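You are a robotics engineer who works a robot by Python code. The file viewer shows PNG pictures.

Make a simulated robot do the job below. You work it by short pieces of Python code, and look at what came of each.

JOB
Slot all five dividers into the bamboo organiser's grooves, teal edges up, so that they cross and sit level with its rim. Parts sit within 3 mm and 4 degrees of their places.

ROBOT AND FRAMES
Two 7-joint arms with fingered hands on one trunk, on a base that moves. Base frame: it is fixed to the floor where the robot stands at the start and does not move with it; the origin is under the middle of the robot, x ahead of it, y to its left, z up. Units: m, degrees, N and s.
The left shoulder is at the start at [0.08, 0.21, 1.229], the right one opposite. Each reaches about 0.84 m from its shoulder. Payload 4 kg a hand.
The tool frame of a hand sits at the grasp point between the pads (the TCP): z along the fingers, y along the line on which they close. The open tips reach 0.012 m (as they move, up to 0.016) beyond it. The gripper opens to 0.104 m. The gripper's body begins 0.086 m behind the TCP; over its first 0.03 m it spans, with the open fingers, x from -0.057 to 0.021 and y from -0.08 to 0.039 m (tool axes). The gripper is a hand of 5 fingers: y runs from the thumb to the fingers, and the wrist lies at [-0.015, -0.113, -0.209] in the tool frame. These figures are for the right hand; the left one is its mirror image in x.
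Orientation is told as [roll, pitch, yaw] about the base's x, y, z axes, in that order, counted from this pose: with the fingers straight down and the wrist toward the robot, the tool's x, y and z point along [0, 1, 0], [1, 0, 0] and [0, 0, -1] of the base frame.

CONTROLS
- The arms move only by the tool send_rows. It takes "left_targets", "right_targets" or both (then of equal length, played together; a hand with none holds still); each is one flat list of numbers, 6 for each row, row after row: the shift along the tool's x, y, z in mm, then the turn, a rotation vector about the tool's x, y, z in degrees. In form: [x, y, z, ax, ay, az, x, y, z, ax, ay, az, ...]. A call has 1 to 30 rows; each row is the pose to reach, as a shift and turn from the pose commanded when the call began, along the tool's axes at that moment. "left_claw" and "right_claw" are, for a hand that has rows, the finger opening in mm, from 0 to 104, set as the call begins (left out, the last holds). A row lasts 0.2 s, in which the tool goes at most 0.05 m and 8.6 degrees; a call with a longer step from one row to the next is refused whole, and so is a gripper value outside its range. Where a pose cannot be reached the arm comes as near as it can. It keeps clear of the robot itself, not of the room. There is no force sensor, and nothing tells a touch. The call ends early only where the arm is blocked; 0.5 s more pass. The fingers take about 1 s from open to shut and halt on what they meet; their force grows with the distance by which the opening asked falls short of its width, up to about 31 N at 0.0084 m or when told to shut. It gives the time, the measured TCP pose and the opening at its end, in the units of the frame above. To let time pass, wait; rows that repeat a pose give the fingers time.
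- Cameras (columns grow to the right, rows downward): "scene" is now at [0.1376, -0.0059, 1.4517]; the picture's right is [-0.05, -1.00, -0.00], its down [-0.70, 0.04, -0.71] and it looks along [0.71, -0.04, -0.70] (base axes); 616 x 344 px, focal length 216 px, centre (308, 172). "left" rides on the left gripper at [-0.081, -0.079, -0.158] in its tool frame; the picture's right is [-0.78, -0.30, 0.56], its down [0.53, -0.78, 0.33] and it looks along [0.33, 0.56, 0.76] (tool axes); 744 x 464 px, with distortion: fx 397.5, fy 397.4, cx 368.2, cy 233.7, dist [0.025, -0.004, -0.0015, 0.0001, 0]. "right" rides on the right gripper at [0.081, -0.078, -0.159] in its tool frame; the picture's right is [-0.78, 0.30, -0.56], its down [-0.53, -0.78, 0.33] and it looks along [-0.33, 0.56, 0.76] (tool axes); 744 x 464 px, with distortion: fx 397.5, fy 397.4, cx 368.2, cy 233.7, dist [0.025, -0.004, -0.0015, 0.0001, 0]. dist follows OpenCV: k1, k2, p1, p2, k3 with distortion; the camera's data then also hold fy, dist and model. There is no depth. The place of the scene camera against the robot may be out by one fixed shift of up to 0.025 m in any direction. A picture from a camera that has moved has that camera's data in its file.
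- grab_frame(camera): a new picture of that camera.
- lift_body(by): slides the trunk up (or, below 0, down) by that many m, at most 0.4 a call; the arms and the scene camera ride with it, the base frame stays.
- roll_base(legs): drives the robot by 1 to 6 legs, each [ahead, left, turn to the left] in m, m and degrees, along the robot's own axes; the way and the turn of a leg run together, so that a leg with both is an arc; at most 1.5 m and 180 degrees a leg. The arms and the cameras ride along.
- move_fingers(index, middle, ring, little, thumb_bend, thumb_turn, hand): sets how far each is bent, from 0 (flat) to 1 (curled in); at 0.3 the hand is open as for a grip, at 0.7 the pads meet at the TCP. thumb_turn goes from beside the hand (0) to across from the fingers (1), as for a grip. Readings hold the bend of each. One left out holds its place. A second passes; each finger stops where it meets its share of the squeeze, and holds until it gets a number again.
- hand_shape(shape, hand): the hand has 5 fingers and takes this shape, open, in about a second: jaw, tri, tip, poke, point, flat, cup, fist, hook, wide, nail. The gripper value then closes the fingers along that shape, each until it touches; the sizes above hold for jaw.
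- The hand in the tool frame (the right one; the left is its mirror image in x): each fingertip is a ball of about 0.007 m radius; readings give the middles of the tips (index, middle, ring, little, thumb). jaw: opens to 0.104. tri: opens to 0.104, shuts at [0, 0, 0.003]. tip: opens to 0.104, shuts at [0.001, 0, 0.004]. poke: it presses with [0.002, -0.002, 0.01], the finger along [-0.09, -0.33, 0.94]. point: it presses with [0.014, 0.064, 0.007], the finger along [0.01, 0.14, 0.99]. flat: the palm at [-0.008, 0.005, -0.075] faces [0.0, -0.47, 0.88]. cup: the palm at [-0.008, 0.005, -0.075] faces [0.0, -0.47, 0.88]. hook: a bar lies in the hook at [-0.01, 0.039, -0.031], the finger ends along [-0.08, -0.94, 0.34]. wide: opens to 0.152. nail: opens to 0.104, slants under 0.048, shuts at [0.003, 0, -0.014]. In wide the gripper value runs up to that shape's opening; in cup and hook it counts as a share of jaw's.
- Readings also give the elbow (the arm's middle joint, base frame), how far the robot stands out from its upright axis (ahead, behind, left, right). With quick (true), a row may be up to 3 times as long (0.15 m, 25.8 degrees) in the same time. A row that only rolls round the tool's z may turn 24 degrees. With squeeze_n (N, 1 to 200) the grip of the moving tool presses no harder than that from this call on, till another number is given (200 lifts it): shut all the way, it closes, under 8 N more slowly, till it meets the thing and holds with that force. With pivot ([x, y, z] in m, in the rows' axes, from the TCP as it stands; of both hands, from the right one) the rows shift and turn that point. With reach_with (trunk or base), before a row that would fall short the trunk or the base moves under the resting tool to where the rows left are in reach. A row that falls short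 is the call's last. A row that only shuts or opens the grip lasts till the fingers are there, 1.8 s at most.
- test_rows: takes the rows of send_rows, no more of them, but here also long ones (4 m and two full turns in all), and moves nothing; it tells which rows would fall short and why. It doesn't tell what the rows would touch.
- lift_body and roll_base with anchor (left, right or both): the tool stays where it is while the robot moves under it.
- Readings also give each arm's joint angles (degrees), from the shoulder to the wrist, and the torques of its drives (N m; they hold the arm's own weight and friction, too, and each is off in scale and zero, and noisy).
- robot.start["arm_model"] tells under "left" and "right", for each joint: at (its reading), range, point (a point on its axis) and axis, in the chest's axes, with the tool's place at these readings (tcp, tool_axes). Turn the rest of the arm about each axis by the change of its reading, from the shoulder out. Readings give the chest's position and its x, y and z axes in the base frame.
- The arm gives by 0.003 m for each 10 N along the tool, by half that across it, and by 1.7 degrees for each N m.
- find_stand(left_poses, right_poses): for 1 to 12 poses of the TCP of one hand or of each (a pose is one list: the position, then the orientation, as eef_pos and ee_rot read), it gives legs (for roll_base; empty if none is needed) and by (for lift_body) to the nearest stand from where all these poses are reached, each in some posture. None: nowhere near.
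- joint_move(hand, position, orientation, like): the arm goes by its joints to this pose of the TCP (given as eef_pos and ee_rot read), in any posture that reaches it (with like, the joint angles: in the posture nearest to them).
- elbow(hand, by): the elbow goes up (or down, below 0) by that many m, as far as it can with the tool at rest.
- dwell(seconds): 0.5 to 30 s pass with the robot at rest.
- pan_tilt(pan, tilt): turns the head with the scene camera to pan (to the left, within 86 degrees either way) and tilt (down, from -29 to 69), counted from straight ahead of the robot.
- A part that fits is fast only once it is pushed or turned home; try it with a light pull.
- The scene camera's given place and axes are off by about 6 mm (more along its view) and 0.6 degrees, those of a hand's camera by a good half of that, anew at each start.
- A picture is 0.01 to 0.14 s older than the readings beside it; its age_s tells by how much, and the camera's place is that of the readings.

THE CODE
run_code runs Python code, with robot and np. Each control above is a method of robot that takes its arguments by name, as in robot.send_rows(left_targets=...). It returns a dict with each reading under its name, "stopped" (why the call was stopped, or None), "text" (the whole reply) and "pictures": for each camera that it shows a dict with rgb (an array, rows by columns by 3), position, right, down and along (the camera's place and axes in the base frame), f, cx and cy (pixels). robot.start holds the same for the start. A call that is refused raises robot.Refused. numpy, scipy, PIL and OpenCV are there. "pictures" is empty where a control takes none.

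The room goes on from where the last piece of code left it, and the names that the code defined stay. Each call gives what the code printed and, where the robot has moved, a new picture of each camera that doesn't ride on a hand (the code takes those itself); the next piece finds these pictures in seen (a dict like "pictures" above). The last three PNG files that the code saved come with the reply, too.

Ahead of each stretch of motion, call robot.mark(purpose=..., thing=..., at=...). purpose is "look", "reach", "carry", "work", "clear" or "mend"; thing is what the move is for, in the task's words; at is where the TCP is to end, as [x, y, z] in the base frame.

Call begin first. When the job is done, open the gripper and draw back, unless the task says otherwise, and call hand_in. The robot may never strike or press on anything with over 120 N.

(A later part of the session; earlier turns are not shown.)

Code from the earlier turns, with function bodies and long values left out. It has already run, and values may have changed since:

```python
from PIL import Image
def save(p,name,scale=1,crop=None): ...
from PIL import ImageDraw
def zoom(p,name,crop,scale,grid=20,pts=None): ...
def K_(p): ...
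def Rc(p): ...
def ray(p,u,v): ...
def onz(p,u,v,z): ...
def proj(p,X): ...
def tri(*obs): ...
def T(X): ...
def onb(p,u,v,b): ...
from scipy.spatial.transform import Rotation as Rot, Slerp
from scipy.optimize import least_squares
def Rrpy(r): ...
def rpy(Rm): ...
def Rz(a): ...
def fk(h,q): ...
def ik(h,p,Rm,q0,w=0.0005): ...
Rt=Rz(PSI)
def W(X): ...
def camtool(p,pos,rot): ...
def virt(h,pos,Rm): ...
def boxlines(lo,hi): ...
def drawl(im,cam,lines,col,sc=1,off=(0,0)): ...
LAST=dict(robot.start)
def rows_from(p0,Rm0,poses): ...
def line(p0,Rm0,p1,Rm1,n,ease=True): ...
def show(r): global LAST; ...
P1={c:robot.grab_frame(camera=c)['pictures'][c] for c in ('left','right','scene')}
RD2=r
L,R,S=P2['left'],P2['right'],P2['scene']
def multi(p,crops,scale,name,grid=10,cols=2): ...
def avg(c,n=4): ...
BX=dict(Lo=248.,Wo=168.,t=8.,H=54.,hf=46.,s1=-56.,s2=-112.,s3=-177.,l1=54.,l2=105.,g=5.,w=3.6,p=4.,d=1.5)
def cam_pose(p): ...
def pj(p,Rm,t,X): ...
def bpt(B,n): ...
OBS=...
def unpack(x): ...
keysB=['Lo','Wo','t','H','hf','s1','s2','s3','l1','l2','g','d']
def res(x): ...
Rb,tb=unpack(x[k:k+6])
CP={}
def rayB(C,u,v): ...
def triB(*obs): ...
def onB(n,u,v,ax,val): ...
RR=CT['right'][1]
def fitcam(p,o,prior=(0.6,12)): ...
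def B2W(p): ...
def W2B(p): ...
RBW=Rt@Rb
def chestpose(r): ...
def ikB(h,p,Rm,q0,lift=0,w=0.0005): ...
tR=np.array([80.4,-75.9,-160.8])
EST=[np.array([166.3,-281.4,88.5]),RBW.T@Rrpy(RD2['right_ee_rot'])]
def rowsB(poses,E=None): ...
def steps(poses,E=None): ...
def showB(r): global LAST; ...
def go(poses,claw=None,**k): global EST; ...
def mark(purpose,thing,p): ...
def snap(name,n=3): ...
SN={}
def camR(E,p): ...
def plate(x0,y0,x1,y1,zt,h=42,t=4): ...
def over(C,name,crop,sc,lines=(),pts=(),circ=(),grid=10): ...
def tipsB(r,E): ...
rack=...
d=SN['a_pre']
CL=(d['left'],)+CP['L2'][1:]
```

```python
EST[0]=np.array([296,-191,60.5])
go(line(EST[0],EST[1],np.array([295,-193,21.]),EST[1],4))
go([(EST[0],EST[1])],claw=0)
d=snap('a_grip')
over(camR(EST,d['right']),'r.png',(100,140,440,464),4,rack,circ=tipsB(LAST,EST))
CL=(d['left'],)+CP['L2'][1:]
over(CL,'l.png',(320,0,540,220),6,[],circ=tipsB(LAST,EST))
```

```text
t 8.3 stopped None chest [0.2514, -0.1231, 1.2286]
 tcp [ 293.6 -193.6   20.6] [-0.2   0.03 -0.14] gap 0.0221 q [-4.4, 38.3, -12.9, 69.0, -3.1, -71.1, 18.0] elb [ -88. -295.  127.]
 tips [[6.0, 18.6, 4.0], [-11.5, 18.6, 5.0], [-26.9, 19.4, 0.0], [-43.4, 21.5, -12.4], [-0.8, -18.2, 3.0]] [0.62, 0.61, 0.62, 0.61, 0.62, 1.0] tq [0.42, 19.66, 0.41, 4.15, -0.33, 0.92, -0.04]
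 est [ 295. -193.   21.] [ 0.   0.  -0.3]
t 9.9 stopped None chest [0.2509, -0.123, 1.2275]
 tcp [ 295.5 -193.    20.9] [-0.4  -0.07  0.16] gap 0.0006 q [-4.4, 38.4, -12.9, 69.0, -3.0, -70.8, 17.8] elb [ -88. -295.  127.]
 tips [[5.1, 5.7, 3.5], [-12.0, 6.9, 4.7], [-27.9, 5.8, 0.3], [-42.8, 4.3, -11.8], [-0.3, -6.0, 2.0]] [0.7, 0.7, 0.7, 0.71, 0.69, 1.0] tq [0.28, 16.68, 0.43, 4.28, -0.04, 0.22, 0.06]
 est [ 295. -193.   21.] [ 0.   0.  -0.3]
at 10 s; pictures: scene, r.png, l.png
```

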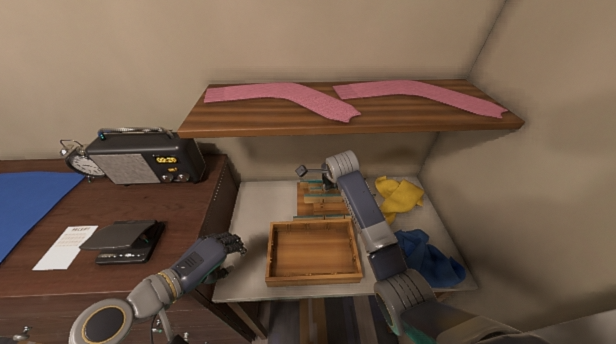

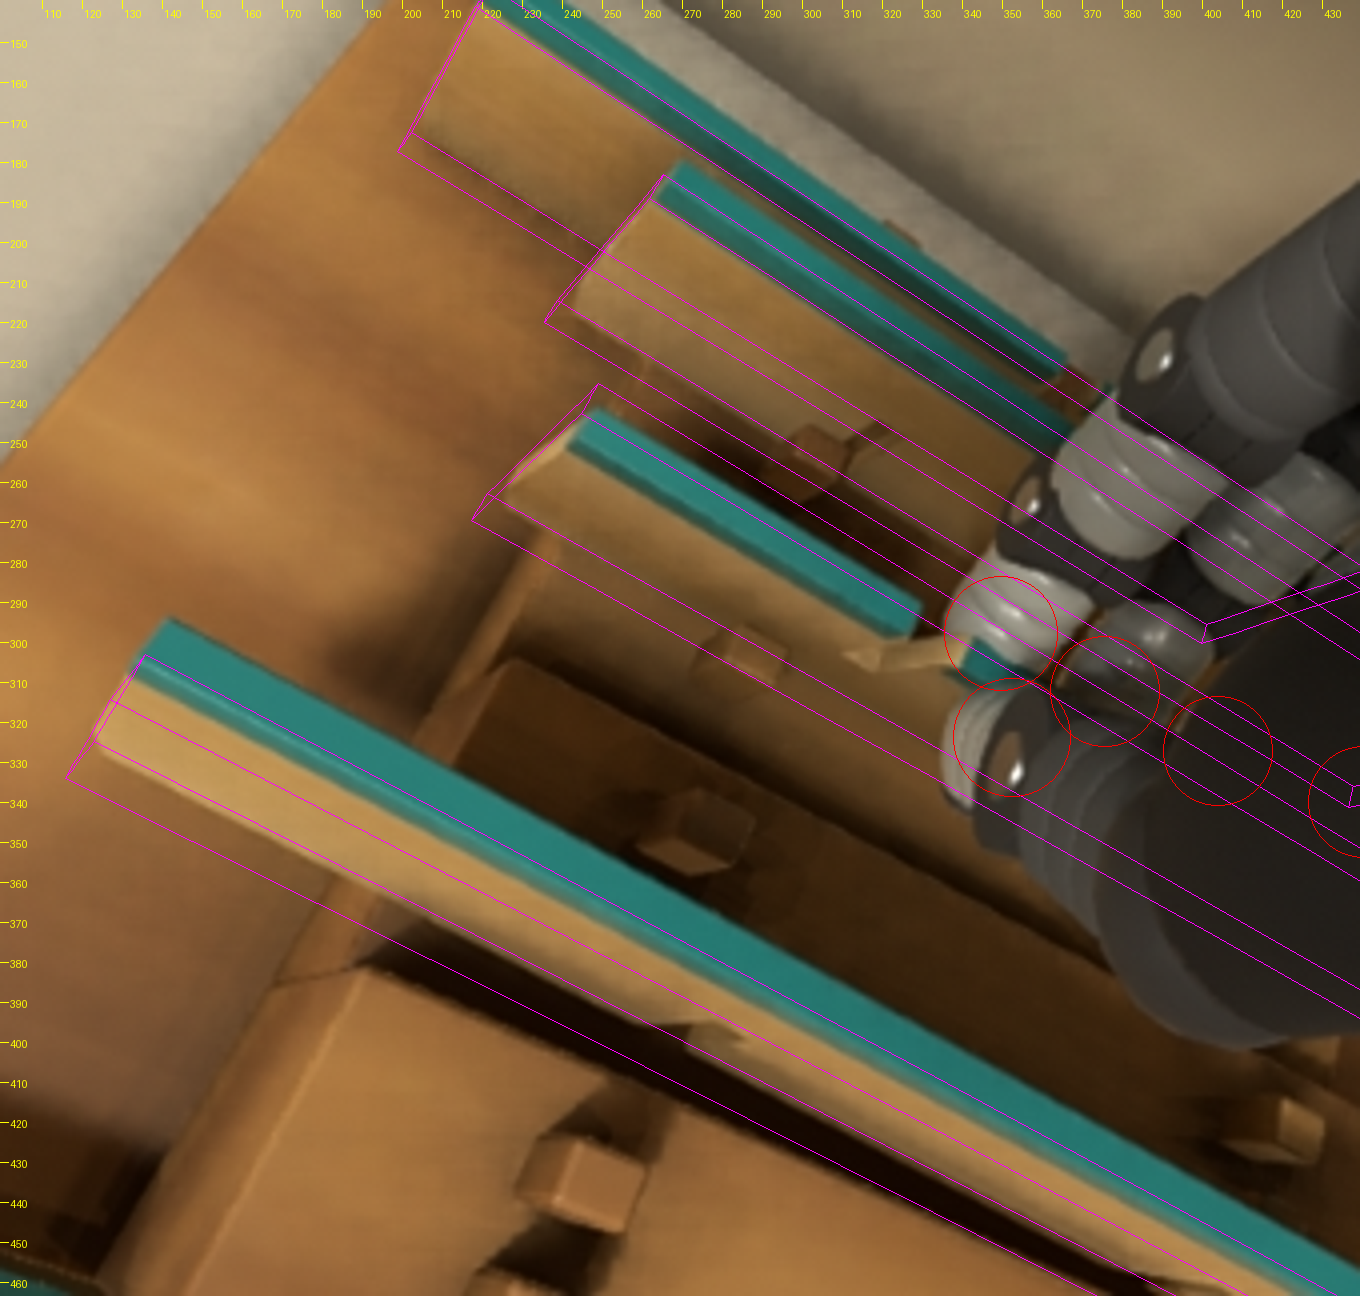

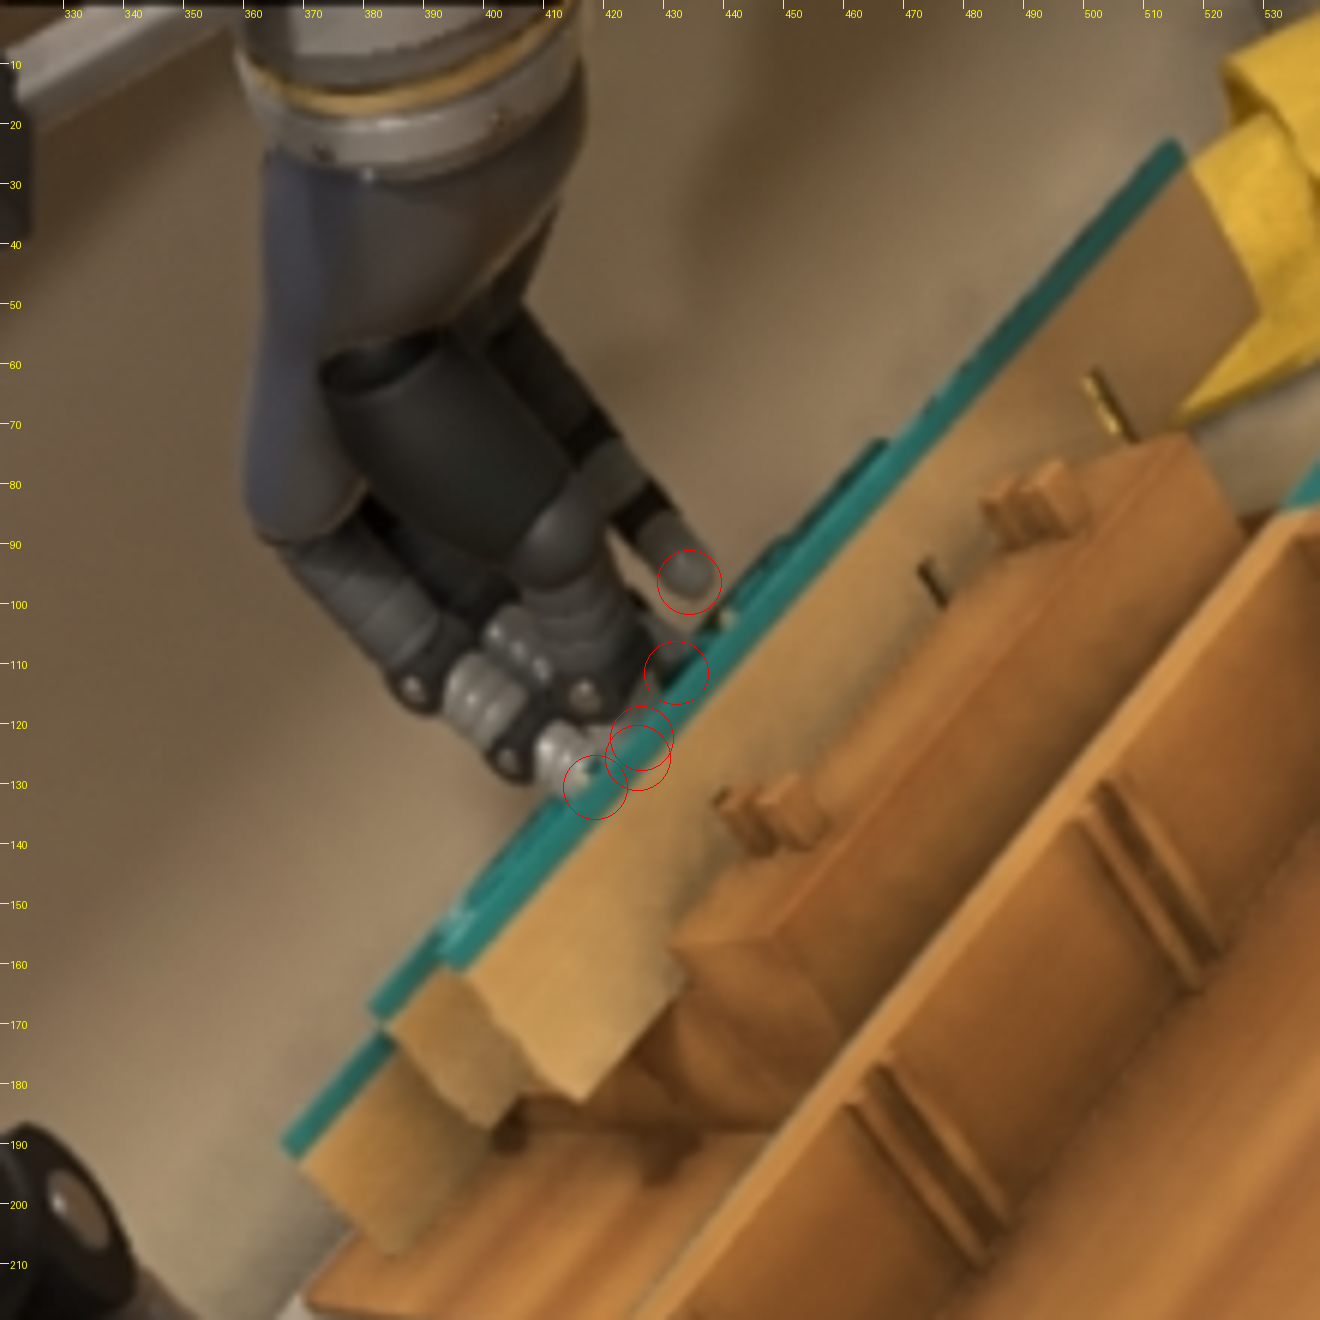

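```python
from scipy.interpolate import PchipInterpolator
def path(wps,vmax=32,wmax=7.5,E=None,n=None):
    E=E or EST
    r0=rpy(E[1]);r1=np.array(wps[0][1],float)
    r0[2]+=360*np.round((r1[2]-r0[2])/360)
    A=np.array([np.r_[E[0],r0]]+[np.r_[p,r] for p,r in [w[:2] for w in wps]],float)
    sp=[w[2] if len(w)>2 else vmax for w in wps]
    dt=[max(np.linalg.norm(b[:3]-a[:3])/v,np.linalg.norm(b[3:]-a[3:])/wmax,1e-3) for a,b,v in zip(A,A[1:],sp)]
    tt=np.r_[0,np.cumsum(dt)];f=PchipInterpolator(tt,A);N=n or int(np.ceil(tt[-1]))
    while True:
        X=f(np.arange(1,N+1)/N*tt[-1]);ps=[(x[:3],Rrpy(x[3:])) for x in X];a,b=steps(ps,E)
        if a<=48 and b<=8.4: return ps
        N+=1
def check(ps,lift=0,div=None):
    q=np.array(LAST['right_joint angles'])
    for p,Rm in ps:
        q,e,pts=ikB('right',p,Rm,q,lift);w=pts[5]
        s=''
        if div is not None: s=str((np.array(div)@Rm.T+p).round().tolist())
        print(p.round(),rpy(Rm).round(),'q',q.round(),round(e,3),'wr',w.round(),'shelf gap',round(float(np.hypot(max(0,160-w[0]),max(0,329-w[2]))-36)),s)
ps=path([((295,-193,43),(0,0,0),14),((290,-191,73),(0,-9,0),22),((266,-183,92),(0,-15,0)),((210,-158,93),(0,-10,14)),((135,-105,80),(0,-2,50)),((71.7,-56.4,54),(0,0,90),20)])
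print(len(ps));check(ps,div=[(63,0,37),(-95,0,37)])
print(robot.test_rows(right_targets=rowsB(ps))['text'])
```

```text
18
[ 295. -193.   32.] [ 0.  0. -0.] q [ -4.  40. -13.  69.  -3. -73.  18.] 0.0 wr [ 181. -208.  241.] shelf gap 52 [[295.0, -130.0, -5.0], [295.0, -288.0, -5.0]]
[ 295. -193.   47.] [ 0. -0.  0.] q [ -4.  41. -13.  71.  -2. -75.  17.] 0.0 wr [ 180. -208.  256.] shelf gap 37 [[295.0, -130.0, 10.0], [295.0, -288.0, 10.0]]
[ 292. -192.   67.] [ 0. -7.  0.] q [ -4.  37. -13.  78.  -5. -72.  18.] 0.0 wr [ 153. -207.  261.] shelf gap 32 [[296.0, -129.0, 31.0], [296.0, -287.0, 31.0]]
[ 276. -186.   88.] [  0. -14.   0.] q [ -4.  31. -15.  87.  -9. -70.  20.] 0.0 wr [ 116. -202.  264.] shelf gap 42 [[285.0, -123.0, 52.0], [285.0, -281.0, 52.0]]
[ 250. -177.   93.] [  0. -14.   2.] q [ -5.  28. -15.  94.  -9. -72.  20.] 0.0 wr [  89. -197.  267.] shelf gap 58 [[257.0, -114.0, 57.0], [262.0, -271.0, 57.0]]
[ 223. -165.   93.] [ -0. -11.   9.] q [ -4.  26. -16.  98.  -2. -76.  12.] 0.0 wr [  75. -205.  275.] shelf gap 65 [[220.0, -101.0, 57.0], [246.0, -257.0, 57.0]]
[ 203. -154.   93.] [-0. -9. 17.] q [ -3.  26. -16. 100.   4. -79.   5.] 0.0 wr [  67. -210.  281.] shelf gap 68 [[190.0, -92.0, 56.0], [236.0, -243.0, 56.0]]
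[ 186. -143.   92.] [ 0. -7. 23.] q [ -2.  26. -17. 101.   9. -81.   0.] 0.0 wr [  64. -212.  285.] shelf gap 70 [[166.0, -84.0, 55.0], [228.0, -229.0, 55.0]]
[ 172. -134.   89.] [ 0. -6. 30.] q [ -2.  26. -17. 101.  13. -83.  -5.] 0.0 wr [  64. -213.  286.] shelf gap 69 [[144.0, -77.0, 53.0], [223.0, -214.0, 53.0]]
[ 160. -124.   87.] [ 0. -4. 36.] q [ -1.  26. -18. 101.  18. -85. -10.] 0.0 wr [  65. -212.  287.] shelf gap 68 [[124.0, -72.0, 50.0], [218.0, -199.0, 50.0]]
[ 148. -115.   83.] [ 0. -3. 43.] q [ -1.  27. -18. 101.  22. -87. -15.] 0.0 wr [  67. -210.  287.] shelf gap 66 [[106.0, -67.0, 46.0], [214.0, -183.0, 46.0]]
[ 136. -106.   80.] [ 0. -2. 50.] q [ -1.  27. -19. 100.  26. -89. -20.] 0.0 wr [  69. -207.  285.] shelf gap 65 [[89.0, -64.0, 43.0], [209.0, -166.0, 43.0]]
[124. -97.  77.] [ 0. -1. 56.] q [ -1.  27. -20.  99.  29. -90. -25.] 0.0 wr [  70. -204.  283.] shelf gap 65 [[72.0, -61.0, 40.0], [203.0, -149.0, 40.0]]
[112. -88.  73.] [-0. -1. 63.] q [ -1.  27. -20.  98.  33. -91. -30.] 0.0 wr [  73. -199.  280.] shelf gap 64 [[57.0, -59.0, 36.0], [197.0, -131.0, 36.0]]
[101. -80.  69.] [-0. -1. 70.] q [ -2.  28. -21.  97.  36. -93. -35.] 0.0 wr [  75. -194.  277.] shelf gap 63 [[43.0, -58.0, 32.0], [191.0, -112.0, 32.0]]
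[ 91. -72.  64.] [-0. -0. 76.] q [ -2.  28. -22.  95.  39. -94. -39.] 0.0 wr [  79. -187.  273.] shelf gap 63 [[30.0, -57.0, 27.0], [183.0, -94.0, 27.0]]
[ 81. -64.  59.] [ 0. -0. 83.] q [ -3.  29. -23.  94.  42. -95. -44.] 0.0 wr [  83. -179.  268.] shelf gap 62 [[19.0, -56.0, 22.0], [175.0, -75.0, 22.0]]
[ 72. -56.  54.] [ 0.  0. 90.] q [ -3.  30. -24.  92.  44. -96. -49.] 0.0 wr [  87. -170.  263.] shelf gap 62 [[9.0, -56.0, 17.0], [167.0, -56.0, 17.0]]
every row is in reach
right fingertips at the last pose, as now bent (base frame): [[0.607, 0.08, 0.904], [0.622, 0.088, 0.904], [0.637, 0.093, 0.908], [0.652, 0.097, 0.92], [0.616, 0.071, 0.905]]
at 10 s; pictures: scene
```

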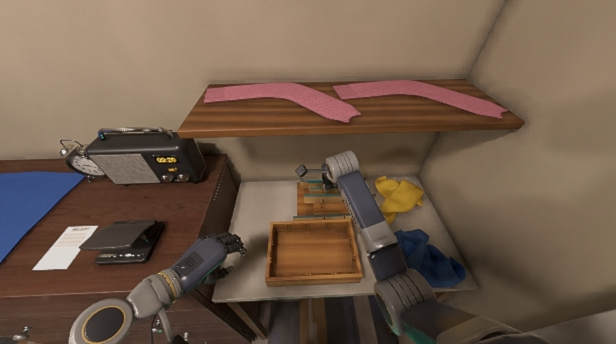

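```python
mark('carry','short divider with two top notches',(71.7,-56.4,-5))
go(ps)
d=snap('a_hov');save(d['left'],'l.png',2);save(d['right'],'r.png',2)
```

```text
t 14.0 stopped None chest [0.2511, -0.1233, 1.2287]
 tcp [ 72.4 -56.2  53.9] [ 0.03 -0.1  90.36] gap 0.0001 q [-3.3, 29.2, -23.4, 91.9, 44.2, -96.2, -49.6] elb [-130. -307.  105.]
 tips [[5.5, 7.7, 4.3], [-10.0, 4.8, 3.1], [-28.4, 3.0, 1.3], [-41.8, 4.1, -12.1], [1.0, -5.0, 0.4]] [0.7, 0.71, 0.71, 0.71, 0.69, 1.0] tq [0.47, 14.73, 1.36, 3.57, 0.75, 0.59, 0.03]
 est [ 71.7 -56.4  54. ] [ 0.  0. 90.]
at 14 s; pictures: scene, l.png, r.png
```

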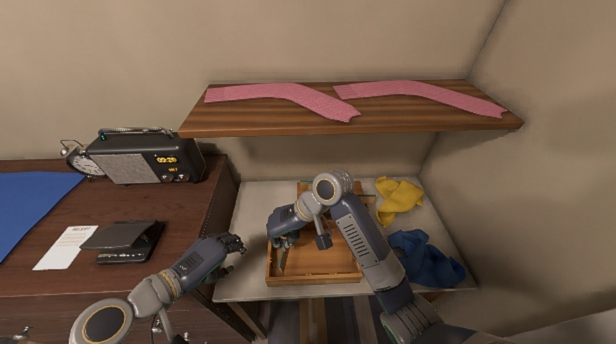

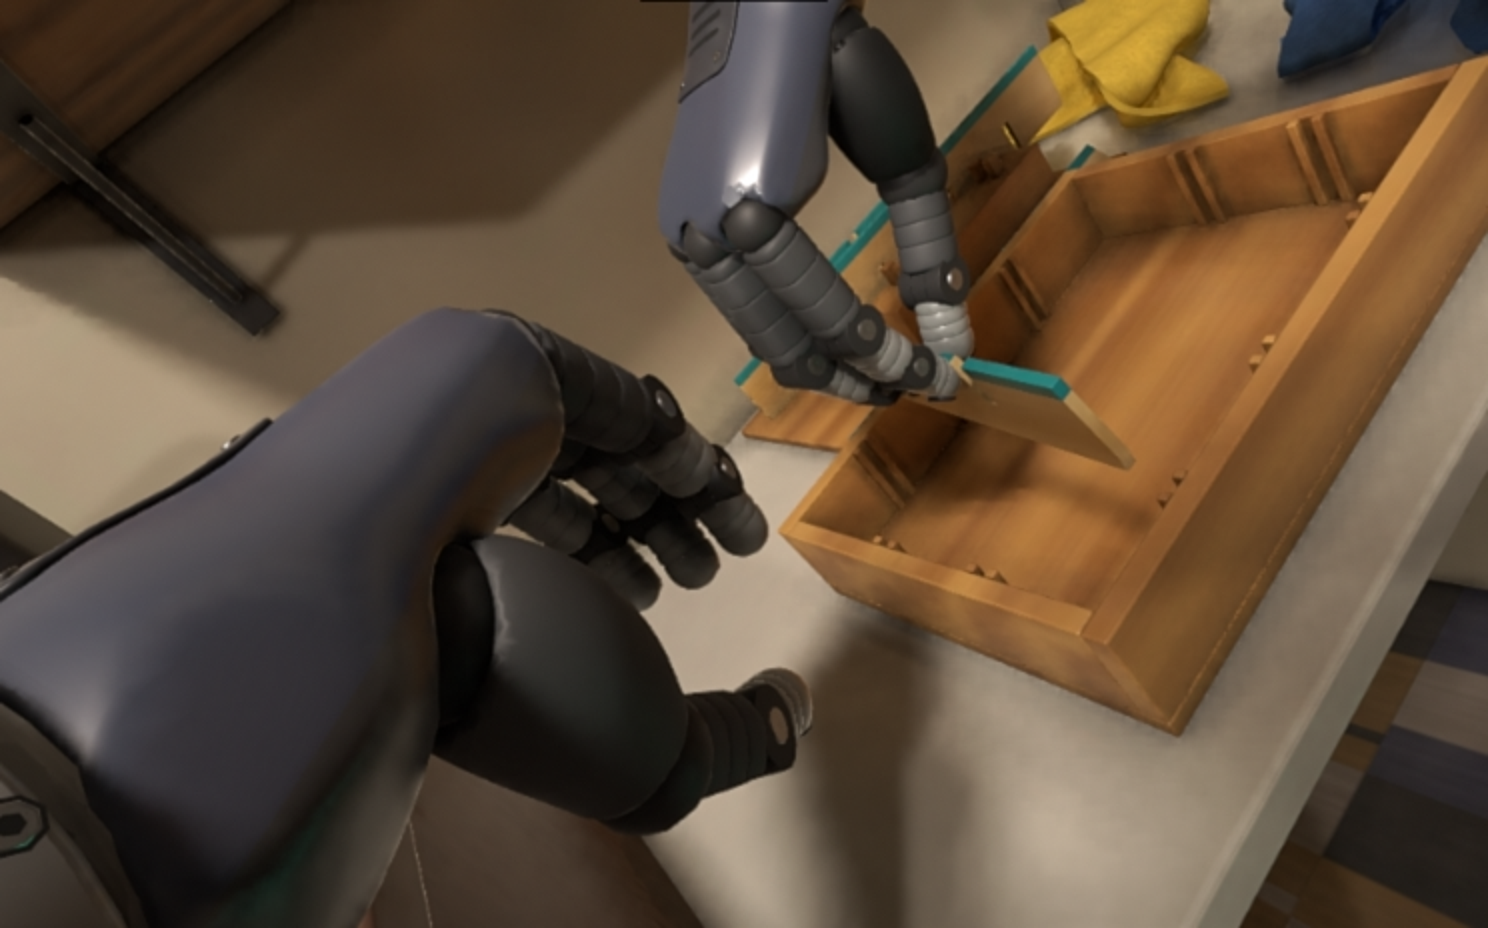

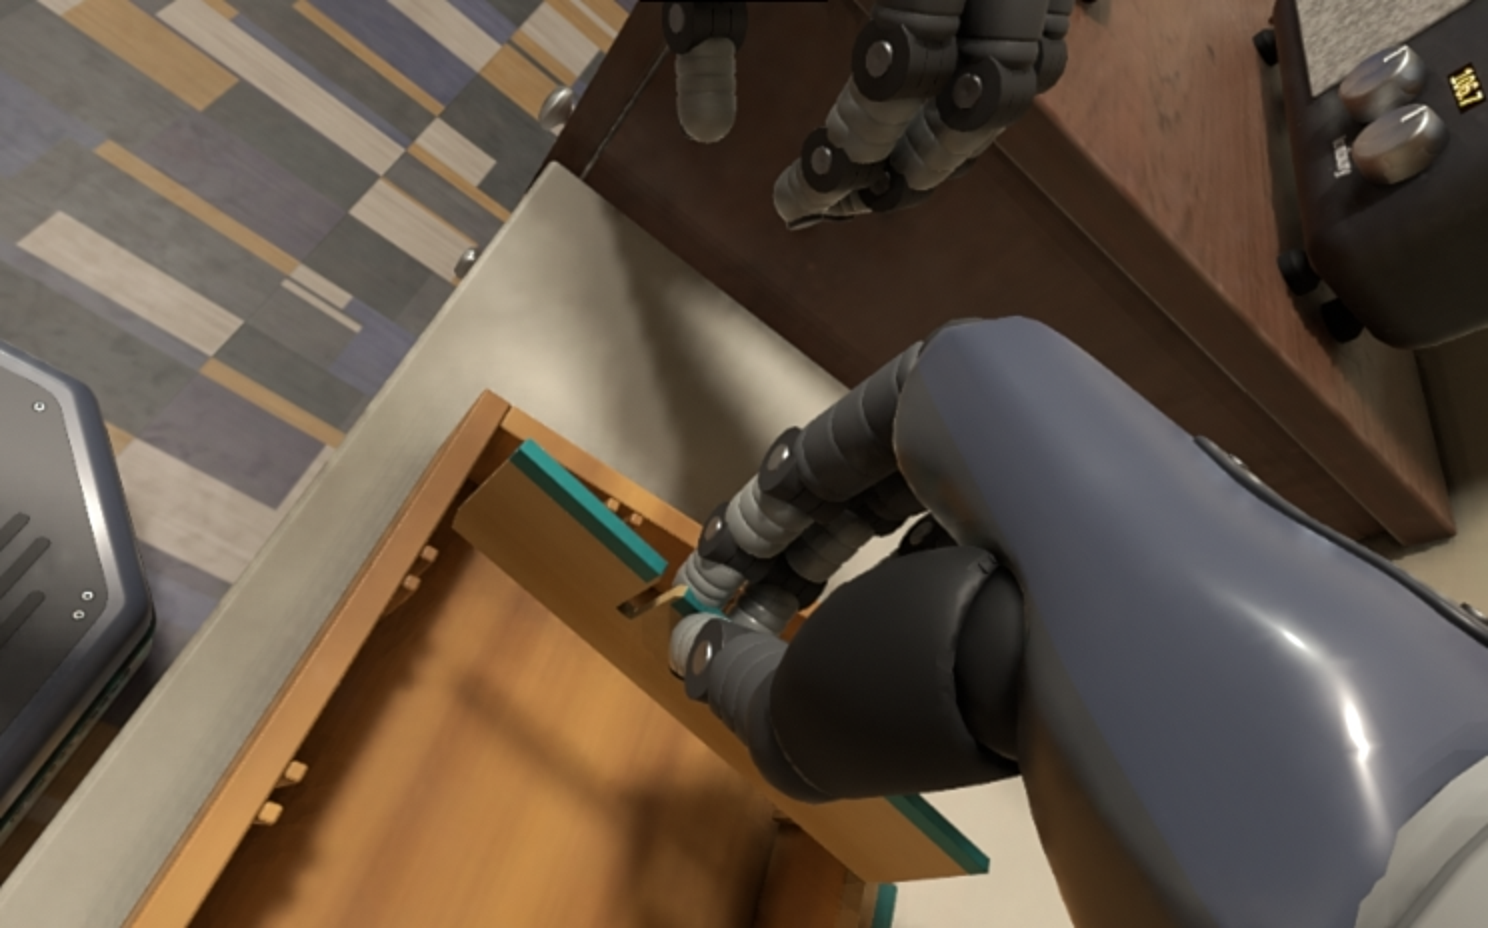

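```python
d=SN['a_hov'];Ra,La=d['right'],d['left']
multi(Ra,[(Ra,215,185,295,275),(Ra,180,255,260,345),(Ra,100,350,180,440),(Ra,285,230,365,320),(Ra,420,374,500,464),(La,470,160,580,250)],7,'r.png',cols=3)
```

```text
at 14 s; pictures: none, as the robot has not moved
```

View /workdir/runs/start0/r.png

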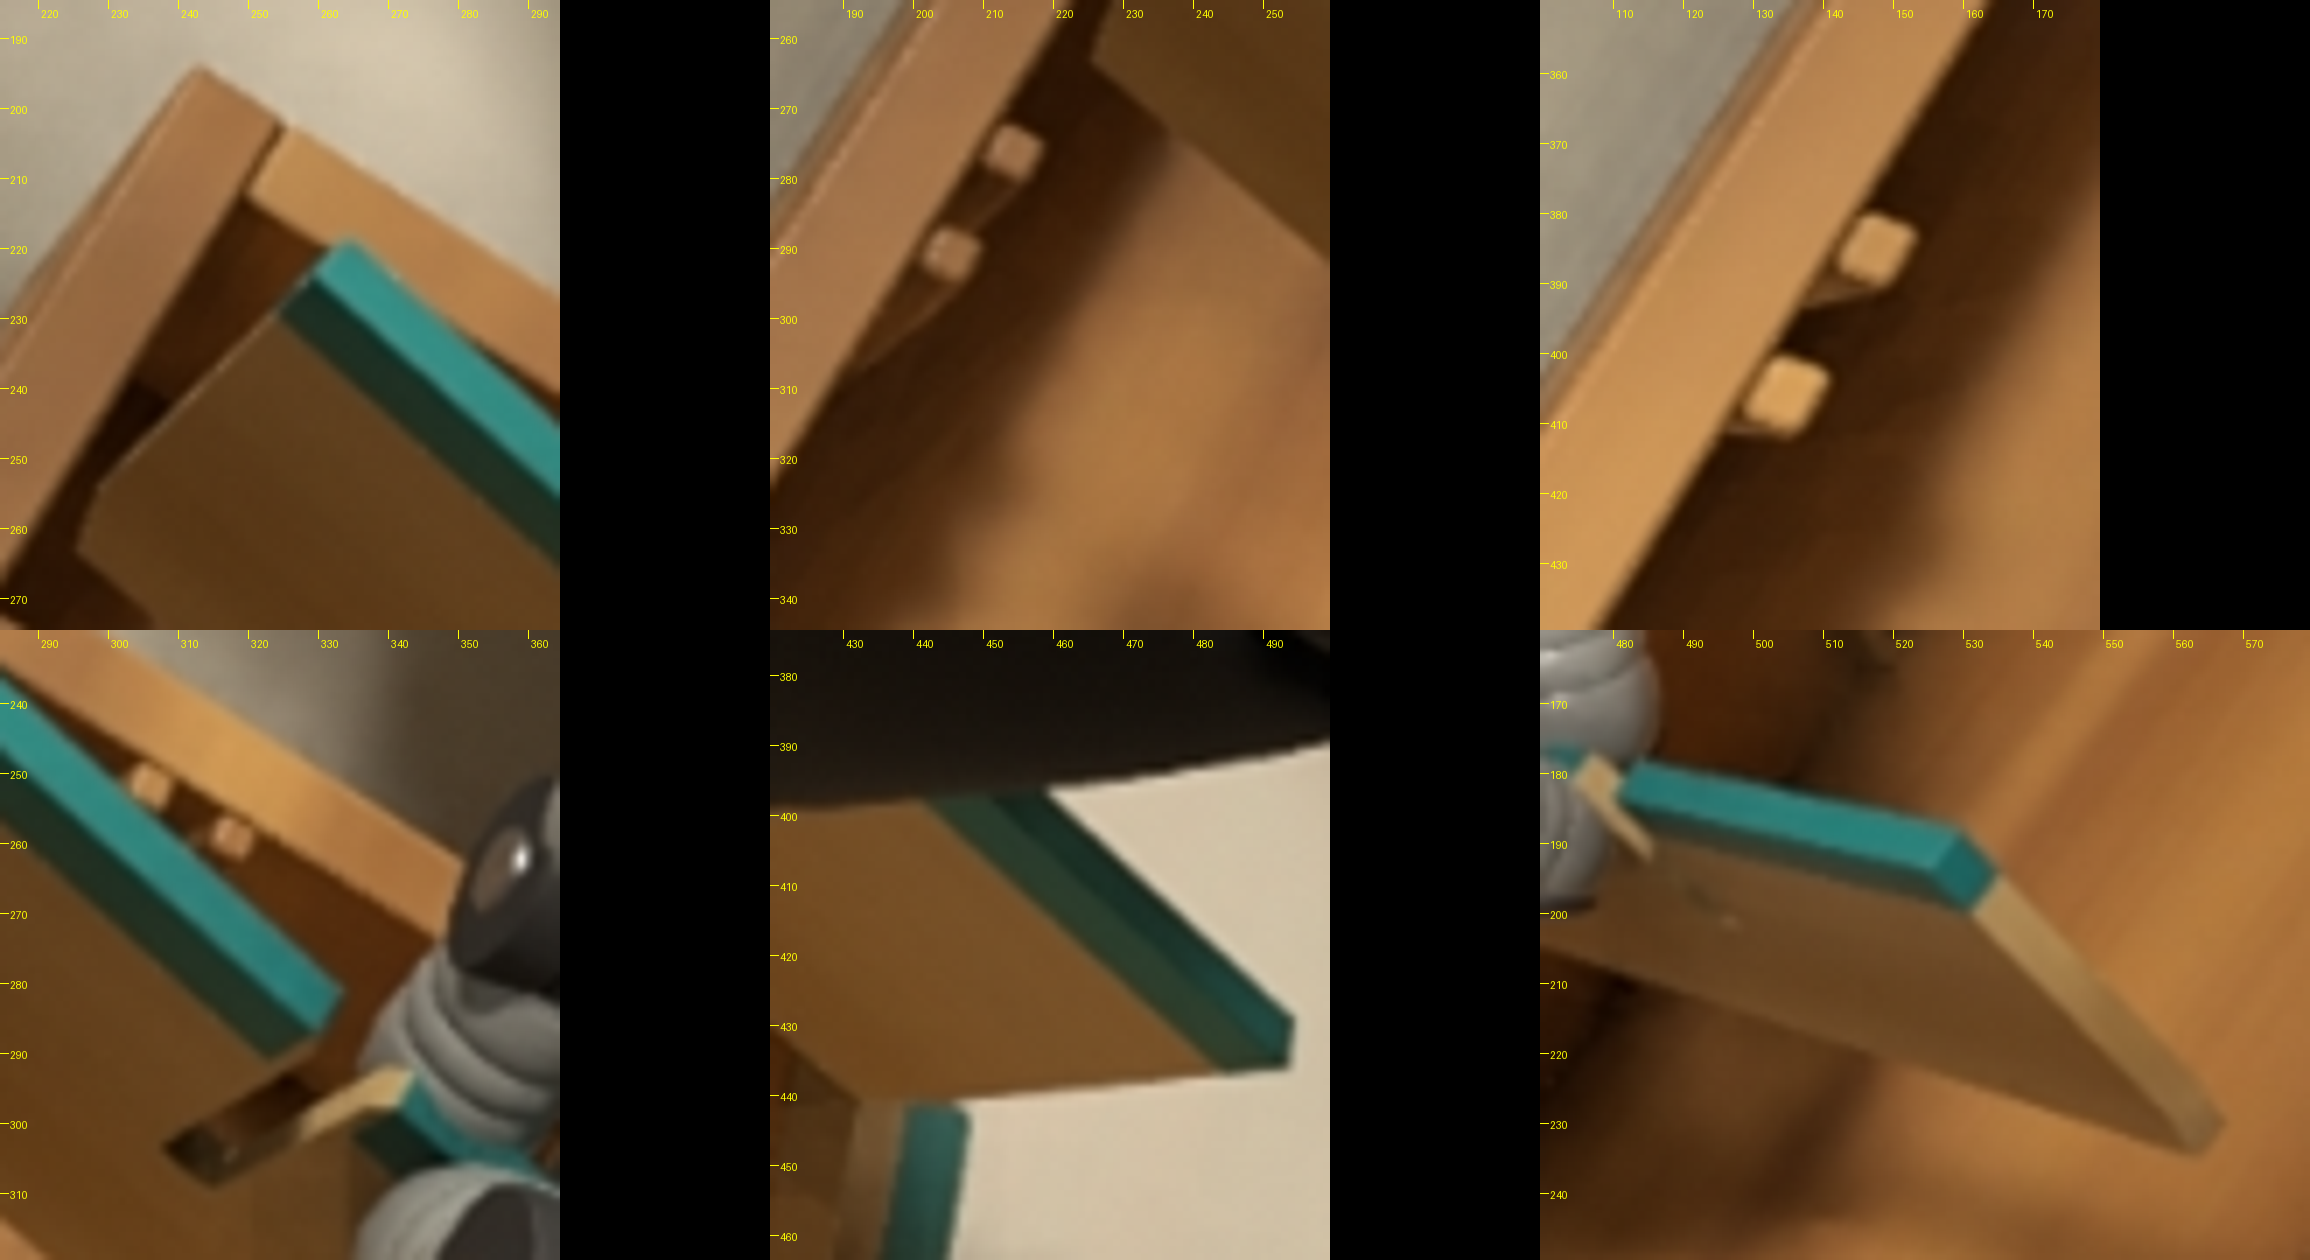

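```python
def zoomI(p,crop,scale,grid=10,gain=1):
    a=p['rgb'] if gain==1 else (255*(p['rgb']/255.)**gain).astype(np.uint8)
    im=Image.fromarray(a).crop(crop);im=im.resize((int(im.width*scale),int(im.height*scale)),Image.BICUBIC);d=ImageDraw.Draw(im)
    if grid:
        for x in range((crop[0]//grid+1)*grid,crop[2],grid):
            X=(x-crop[0]+0.5)*scale; d.line([X,0,X,8],fill=(255,255,0)); d.text((X+2,8),str(x),fill=(255,255,0))
        for y in range((crop[1]//grid+1)*grid,crop[3],grid):
            Y=(y-crop[1]+0.5)*scale; d.line([0,Y,8,Y],fill=(255,255,0)); d.text((10,Y-4),str(y),fill=(255,255,0))
    return im
def tile(ims,name,cols=2):
    w=max(i.width for i in ims);h=max(i.height for i in ims);n=len(ims)
    out=Image.new('RGB',(w*cols,h*((n+cols-1)//cols)))
    for k,i in enumerate(ims): out.paste(i,((k%cols)*w,(k//cols)*h))
    out.save(name)
def multi(crops,scale,name,cols=2,gain=1): tile([zoomI(c[0],c[1:],scale,10,gain) for c in crops],name,cols)
OBS['Ra']=(Ra,{'NL':(242.7,193),'iNL':(248,212.5),'N1+':(214.3,276.3),'N1-':(205.5,291),'N2+':(147.8,385.2),'N2-':(134.7,406),'L1-':(306,251.7),'L1+':(317.8,259)})
OBS['R1']=(P1['right'],{'NR':(285,160),'iNR':(275.5,147),'bNR':(263,186),'R2+':(277.5,44.3),'R2-':(277,52),'R1+':(274.5,93),'R1-':(274.3,102),'N3+':(173.5,113.3),'N3-':(188,117.3),'N2+':(43.5,71.3),'N2-':(63,77.5),'fFR':(266.5,28.5)})
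x0=np.r_[[BX[k] for k in keysB],0,0,-0.26,tb,np.zeros(6*len(OBS))]
s=least_squares(res,x0,loss='soft_l1');x=s.x
BX.update(zip(keysB,x));print({k:round(float(v),2) for k,v in BX.items()});k=len(keysB);print('box',x[k:k+6]);print(x[k+6:].reshape(-1,6))
Rb_,tb_=unpack(x[k:k+6])
for i,(n,(p,o)) in enumerate(OBS.items()):
    dR,dt=unpack(x[k+6+6*i:k+12+6*i]);Rm,t=cam_pose(p);CP[n]=(p,Rb_.T@dR@Rm,Rb_.T@(t+dt-tb_))
    print(n,np.abs([(pj(*CP[n],bpt(BX,m))[0]-o[m]) for m in o]).mean())
print('Ra cam',CP['Ra'][2],'est',camR(EST,Ra)[2],rpy(CP['Ra'][1]@RR.T))
# plate frame: x along tool +x (end A at x=0, end B at x=-Ln), y toward the fingers, z down from the top edge
def fitplate(obs,Rp,tp,dims,free=()):
    def f(x):
        D=dict(dims);D.update(zip(free,x[6:]));dR,dt=unpack(x);out=[]
        for C,fn,uv in obs: out.append(pj(*C,dR@Rp@np.array(fn(D),float)+tp+dt)[0]-uv)
        return np.concatenate(out)
    s=least_squares(f,np.r_[np.zeros(6),[dims[k] for k in free]]);dR,dt=unpack(s.x);print('res',s.fun.round(1));D=dict(dims);D.update(zip(free,s.x[6:]));return dR@Rp,tp+dt,D
PD=dict(Ln=157.5,h=42.,t=4.,ht=5.,cx=2.,cz=6.)
Ca=CP['Ra'];Cl=(La,)+CP['L2'][1:]
obs=[(Ca,lambda D:(0,D['t']/2,0),(264.5,218.5)),(Ca,lambda D:(0,-D['t']/2,0),(259.3,223.3)),(Ca,lambda D:(0,-D['t']/2,D['ht']),(254.2,229)),
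(Ca,lambda D:(0,-D['t']/2,D['h']-D['cz']),(228.3,254)),(Ca,lambda D:(-D['cx'],-D['t']/2,D['h']),(225.3,263.2)),
(Ca,lambda D:(-D['Ln'],D['t']/2,0),(494.7,428.7)),(Ca,lambda D:(-D['Ln'],-D['t']/2,0),(494,436.3)),(Ca,lambda D:(-D['Ln'],-D['t']/2,D['ht']),(484.3,437)),(Ca,lambda D:(-D['Ln'],-D['t']/2,D['h']-D['cz']),(433,441)),
(Cl,lambda D:(0,-D['t']/2,0),(529.5,187.8)),(Cl,lambda D:(0,D['t']/2,0),(525.5,193.7)),(Cl,lambda D:(0,D['t']/2,D['ht']),(531,200)),(Cl,lambda D:(0,-D['t']/2,D['ht']),(535,194.3)),(Cl,lambda D:(-D['cx'],D['t']/2,D['h']),(564,235.2)),(Cl,lambda D:(-D['cx'],-D['t']/2,D['h']),(567.5,229.8))]
Rp,tp,PD=fitplate(obs,EST[1],EST[0]+EST[1]@np.array([63,0,-5]),PD,('Ln','h','t','ht','cx','cz'))
print(rpy(Rp),tp,PD);print('in tool',Rot.from_matrix(EST[1].T@Rp).as_rotvec(degrees=True),EST[1].T@(tp-EST[0]))
```

```text
{'Lo': 255.89, 'Wo': 176.4, 't': 8.76, 'H': 47.81, 'hf': 40.02, 's1': -56.53, 's2': -114.14, 's3': -181.66, 'l1': 54.47, 'l2': 106.19, 'g': 5.3, 'w': 3.6, 'p': 4.0, 'd': 0.21}
box [   0.0134   -0.032    -0.0952  521.6019 -116.6267  854.6973]
[[-0.0993 -0.067   0.5329 -4.7778  1.8049 -0.1794]
 [-0.0457  0.246  -0.4421  1.8685 -2.0422 -0.2701]
 [-0.057   0.1095  0.3633 -1.2553 -0.6839  1.5544]
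 [-0.153  -0.1215 -0.3181  0.6994 -0.2033 -0.2558]
 [ 0.2088 -0.0775 -0.3921 -0.4049  7.5694 -0.4446]
 [-0.1263  0.1838 -0.3606  2.3148 -2.2076 -0.2372]]
L0 0.28321477897924546
R0 0.33630611831743
L2 0.2913499612721808
R2 0.15772322316161258
Ra 0.15325293483035551
R1 0.20902958281987574
Ra cam [  -8.3938 -128.2826  211.5929] est [  -8.7 -132.3  214.8] [ 0.1734 -0.2842 89.7148]
res [-0.4 -0.6  0.2 -0.8 -0.4 -0.5 -2.5  3.4  0.1 -0.9 -1.1  0.6 -1.4 -0.4 -1.1 -0.2  3.6  0.4 -0.7 -0.2 -0.8 -0.9 -0.4 -0.7 -0.3 -0.1 -0.9  0.8 -0.6  1.5]
[-0.3023  7.6087 77.4284] [ 10.1649 -42.0671  59.2881] {'Ln': np.float64(154.5330911027696), 'h': np.float64(42.229798696073914), 't': np.float64(3.4831041655307806), 'ht': np.float64(5.839780340949904), 'cx': np.float64(1.5025879177812593), 'cz': np.float64(3.6291082497411424)}
in tool [ 7.6111  0.5341 12.533 ] [61.5351 14.3329 -5.2881]
at 14 s; pictures: none, as the robot has not moved
```

```python
obs[8]=(Ca,lambda D:(-D['Ln']+D['cx'],-D['t']/2,D['h']),(433,441))
Rp,tp,PD=fitplate(obs,Rp,tp,PD,('Ln','h','t','ht','cx','cz'))
print(rpy(Rp),tp,PD)
def platelines(D,tops=(),bots=()):
    Ln,h,t,cx,cz=D['Ln'],D['h'],D['t'],D['cx'],D['cz'];o=[]
    for y in (-t/2,t/2):
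        P_=[(0,y,0),(0,y,h-cz),(-cx,y,h),(-Ln+cx,y,h),(-Ln,y,h-cz),(-Ln,y,0),(0,y,0)]
        o+=list(zip(P_,P_[1:]));o.append(((0,y,D['ht']),(-Ln,y,D['ht'])))
    return [(np.array(a,float),np.array(b,float)) for a,b in o]
def xf(lines,Rp,tp): return [(Rp@a+tp,Rp@b+tp) for a,b in lines]
def overI(C,crop,sc,lines=(),pts=(),circ=(),gain=1,uvs=()):
    im=zoomI(C[0],crop,sc,10,gain);d=ImageDraw.Draw(im);off=np.array(crop[:2])
    for a,b in lines:
        X=np.linspace(a,b,10)
        if ((X-C[2])@C[1][:,2]).min()<20: continue
        uv=(pj(*C,X)-off+0.5)*sc;d.line([tuple(x) for x in uv],fill=(255,0,255))
    for X in pts:
        x,y=(pj(*C,X)[0]-off+0.5)*sc;d.ellipse([x-2,y-2,x+2,y+2],outline=(255,0,0))
    for q in uvs:
        x,y=(np.array(q)-off+0.5)*sc;d.ellipse([x-1,y-1,x+1,y+1],fill=(0,255,0))
    for X in circ:
        x,y=(pj(*C,X)[0]-off+0.5)*sc;rr=7*397.5/((X-C[2])@C[1][:,2])*sc;d.ellipse([x-rr,y-rr,x+rr,y+rr],outline=(255,0,0))
    return im
def ribs(B):
    o=[];t,p,g,w=B['t'],B['p'],B['g'],B['w']
    for k in '123':
        for sg in (1,-1):
            y=sorted([B['s'+k]+sg*g/2,B['s'+k]+sg*(g/2+w)])
            o+=[((t,y[0],-B['hf']),(t+p,y[1],-B['d'])),((B['Wo']-t-p,y[0],-B['hf']),(B['Wo']-t,y[1],-B['d']))]
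    for k in '12':
        for sg in (1,-1):
            x=sorted([B['l'+k]+sg*g/2,B['l'+k]+sg*(g/2+w)])
            o+=[((x[0],-t-p,-B['hf']),(x[1],-t,-B['d'])),((x[0],-B['Lo']+t,-B['hf']),(x[1],-B['Lo']+t+p,-B['d']))]
    return o
def rect(x0,y0,x1,y1,z): 
    P_=[np.array(q,float) for q in [(x0,y0,z),(x1,y0,z),(x1,y1,z),(x0,y1,z),(x0,y0,z)]];return list(zip(P_,P_[1:]))
def boxdraw(B):
    t=B['t'];o=rect(0,0,B['Wo'],-B['Lo'],0)+rect(t,-t,B['Wo']-t,-B['Lo']+t,0)
    for lo,hi in ribs(B): o+=rect(lo[0],lo[1],hi[0],hi[1],hi[2])
    return o
overI(Ca,(90,180,520,464),3.5,xf(platelines(PD),Rp,tp)+boxdraw(BX),gain=0.7).save('r.png')
overI(Cl,(380,20,744,380),3.5,xf(platelines(PD),Rp,tp)+boxdraw(BX),gain=0.7).save('l.png')
```

```text
res [-0.5 -0.  -0.   0.1 -0.7  0.2  0.2  0.2 -0.6 -0.3  0.1  0.3 -0.1 -0.3  0.5  0.  -0.4 -0.1 -0.4  0.3 -0.7  0.  -0.2 -0.1  0.   0.1 -0.5 -0.2 -0.1  0.1]
[ 0.3809  8.653  78.2215] [ 10.3419 -42.0909  58.7092] {'Ln': np.float64(157.60292208364538), 'h': np.float64(41.25661335694658), 't': np.float64(3.727952230355493), 'ht': np.float64(5.673608158957337), 'cx': np.float64(1.6520734165913071), 'cz': np.float64(8.049647624671309)}
at 14 s; pictures: r.png, l.png
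```

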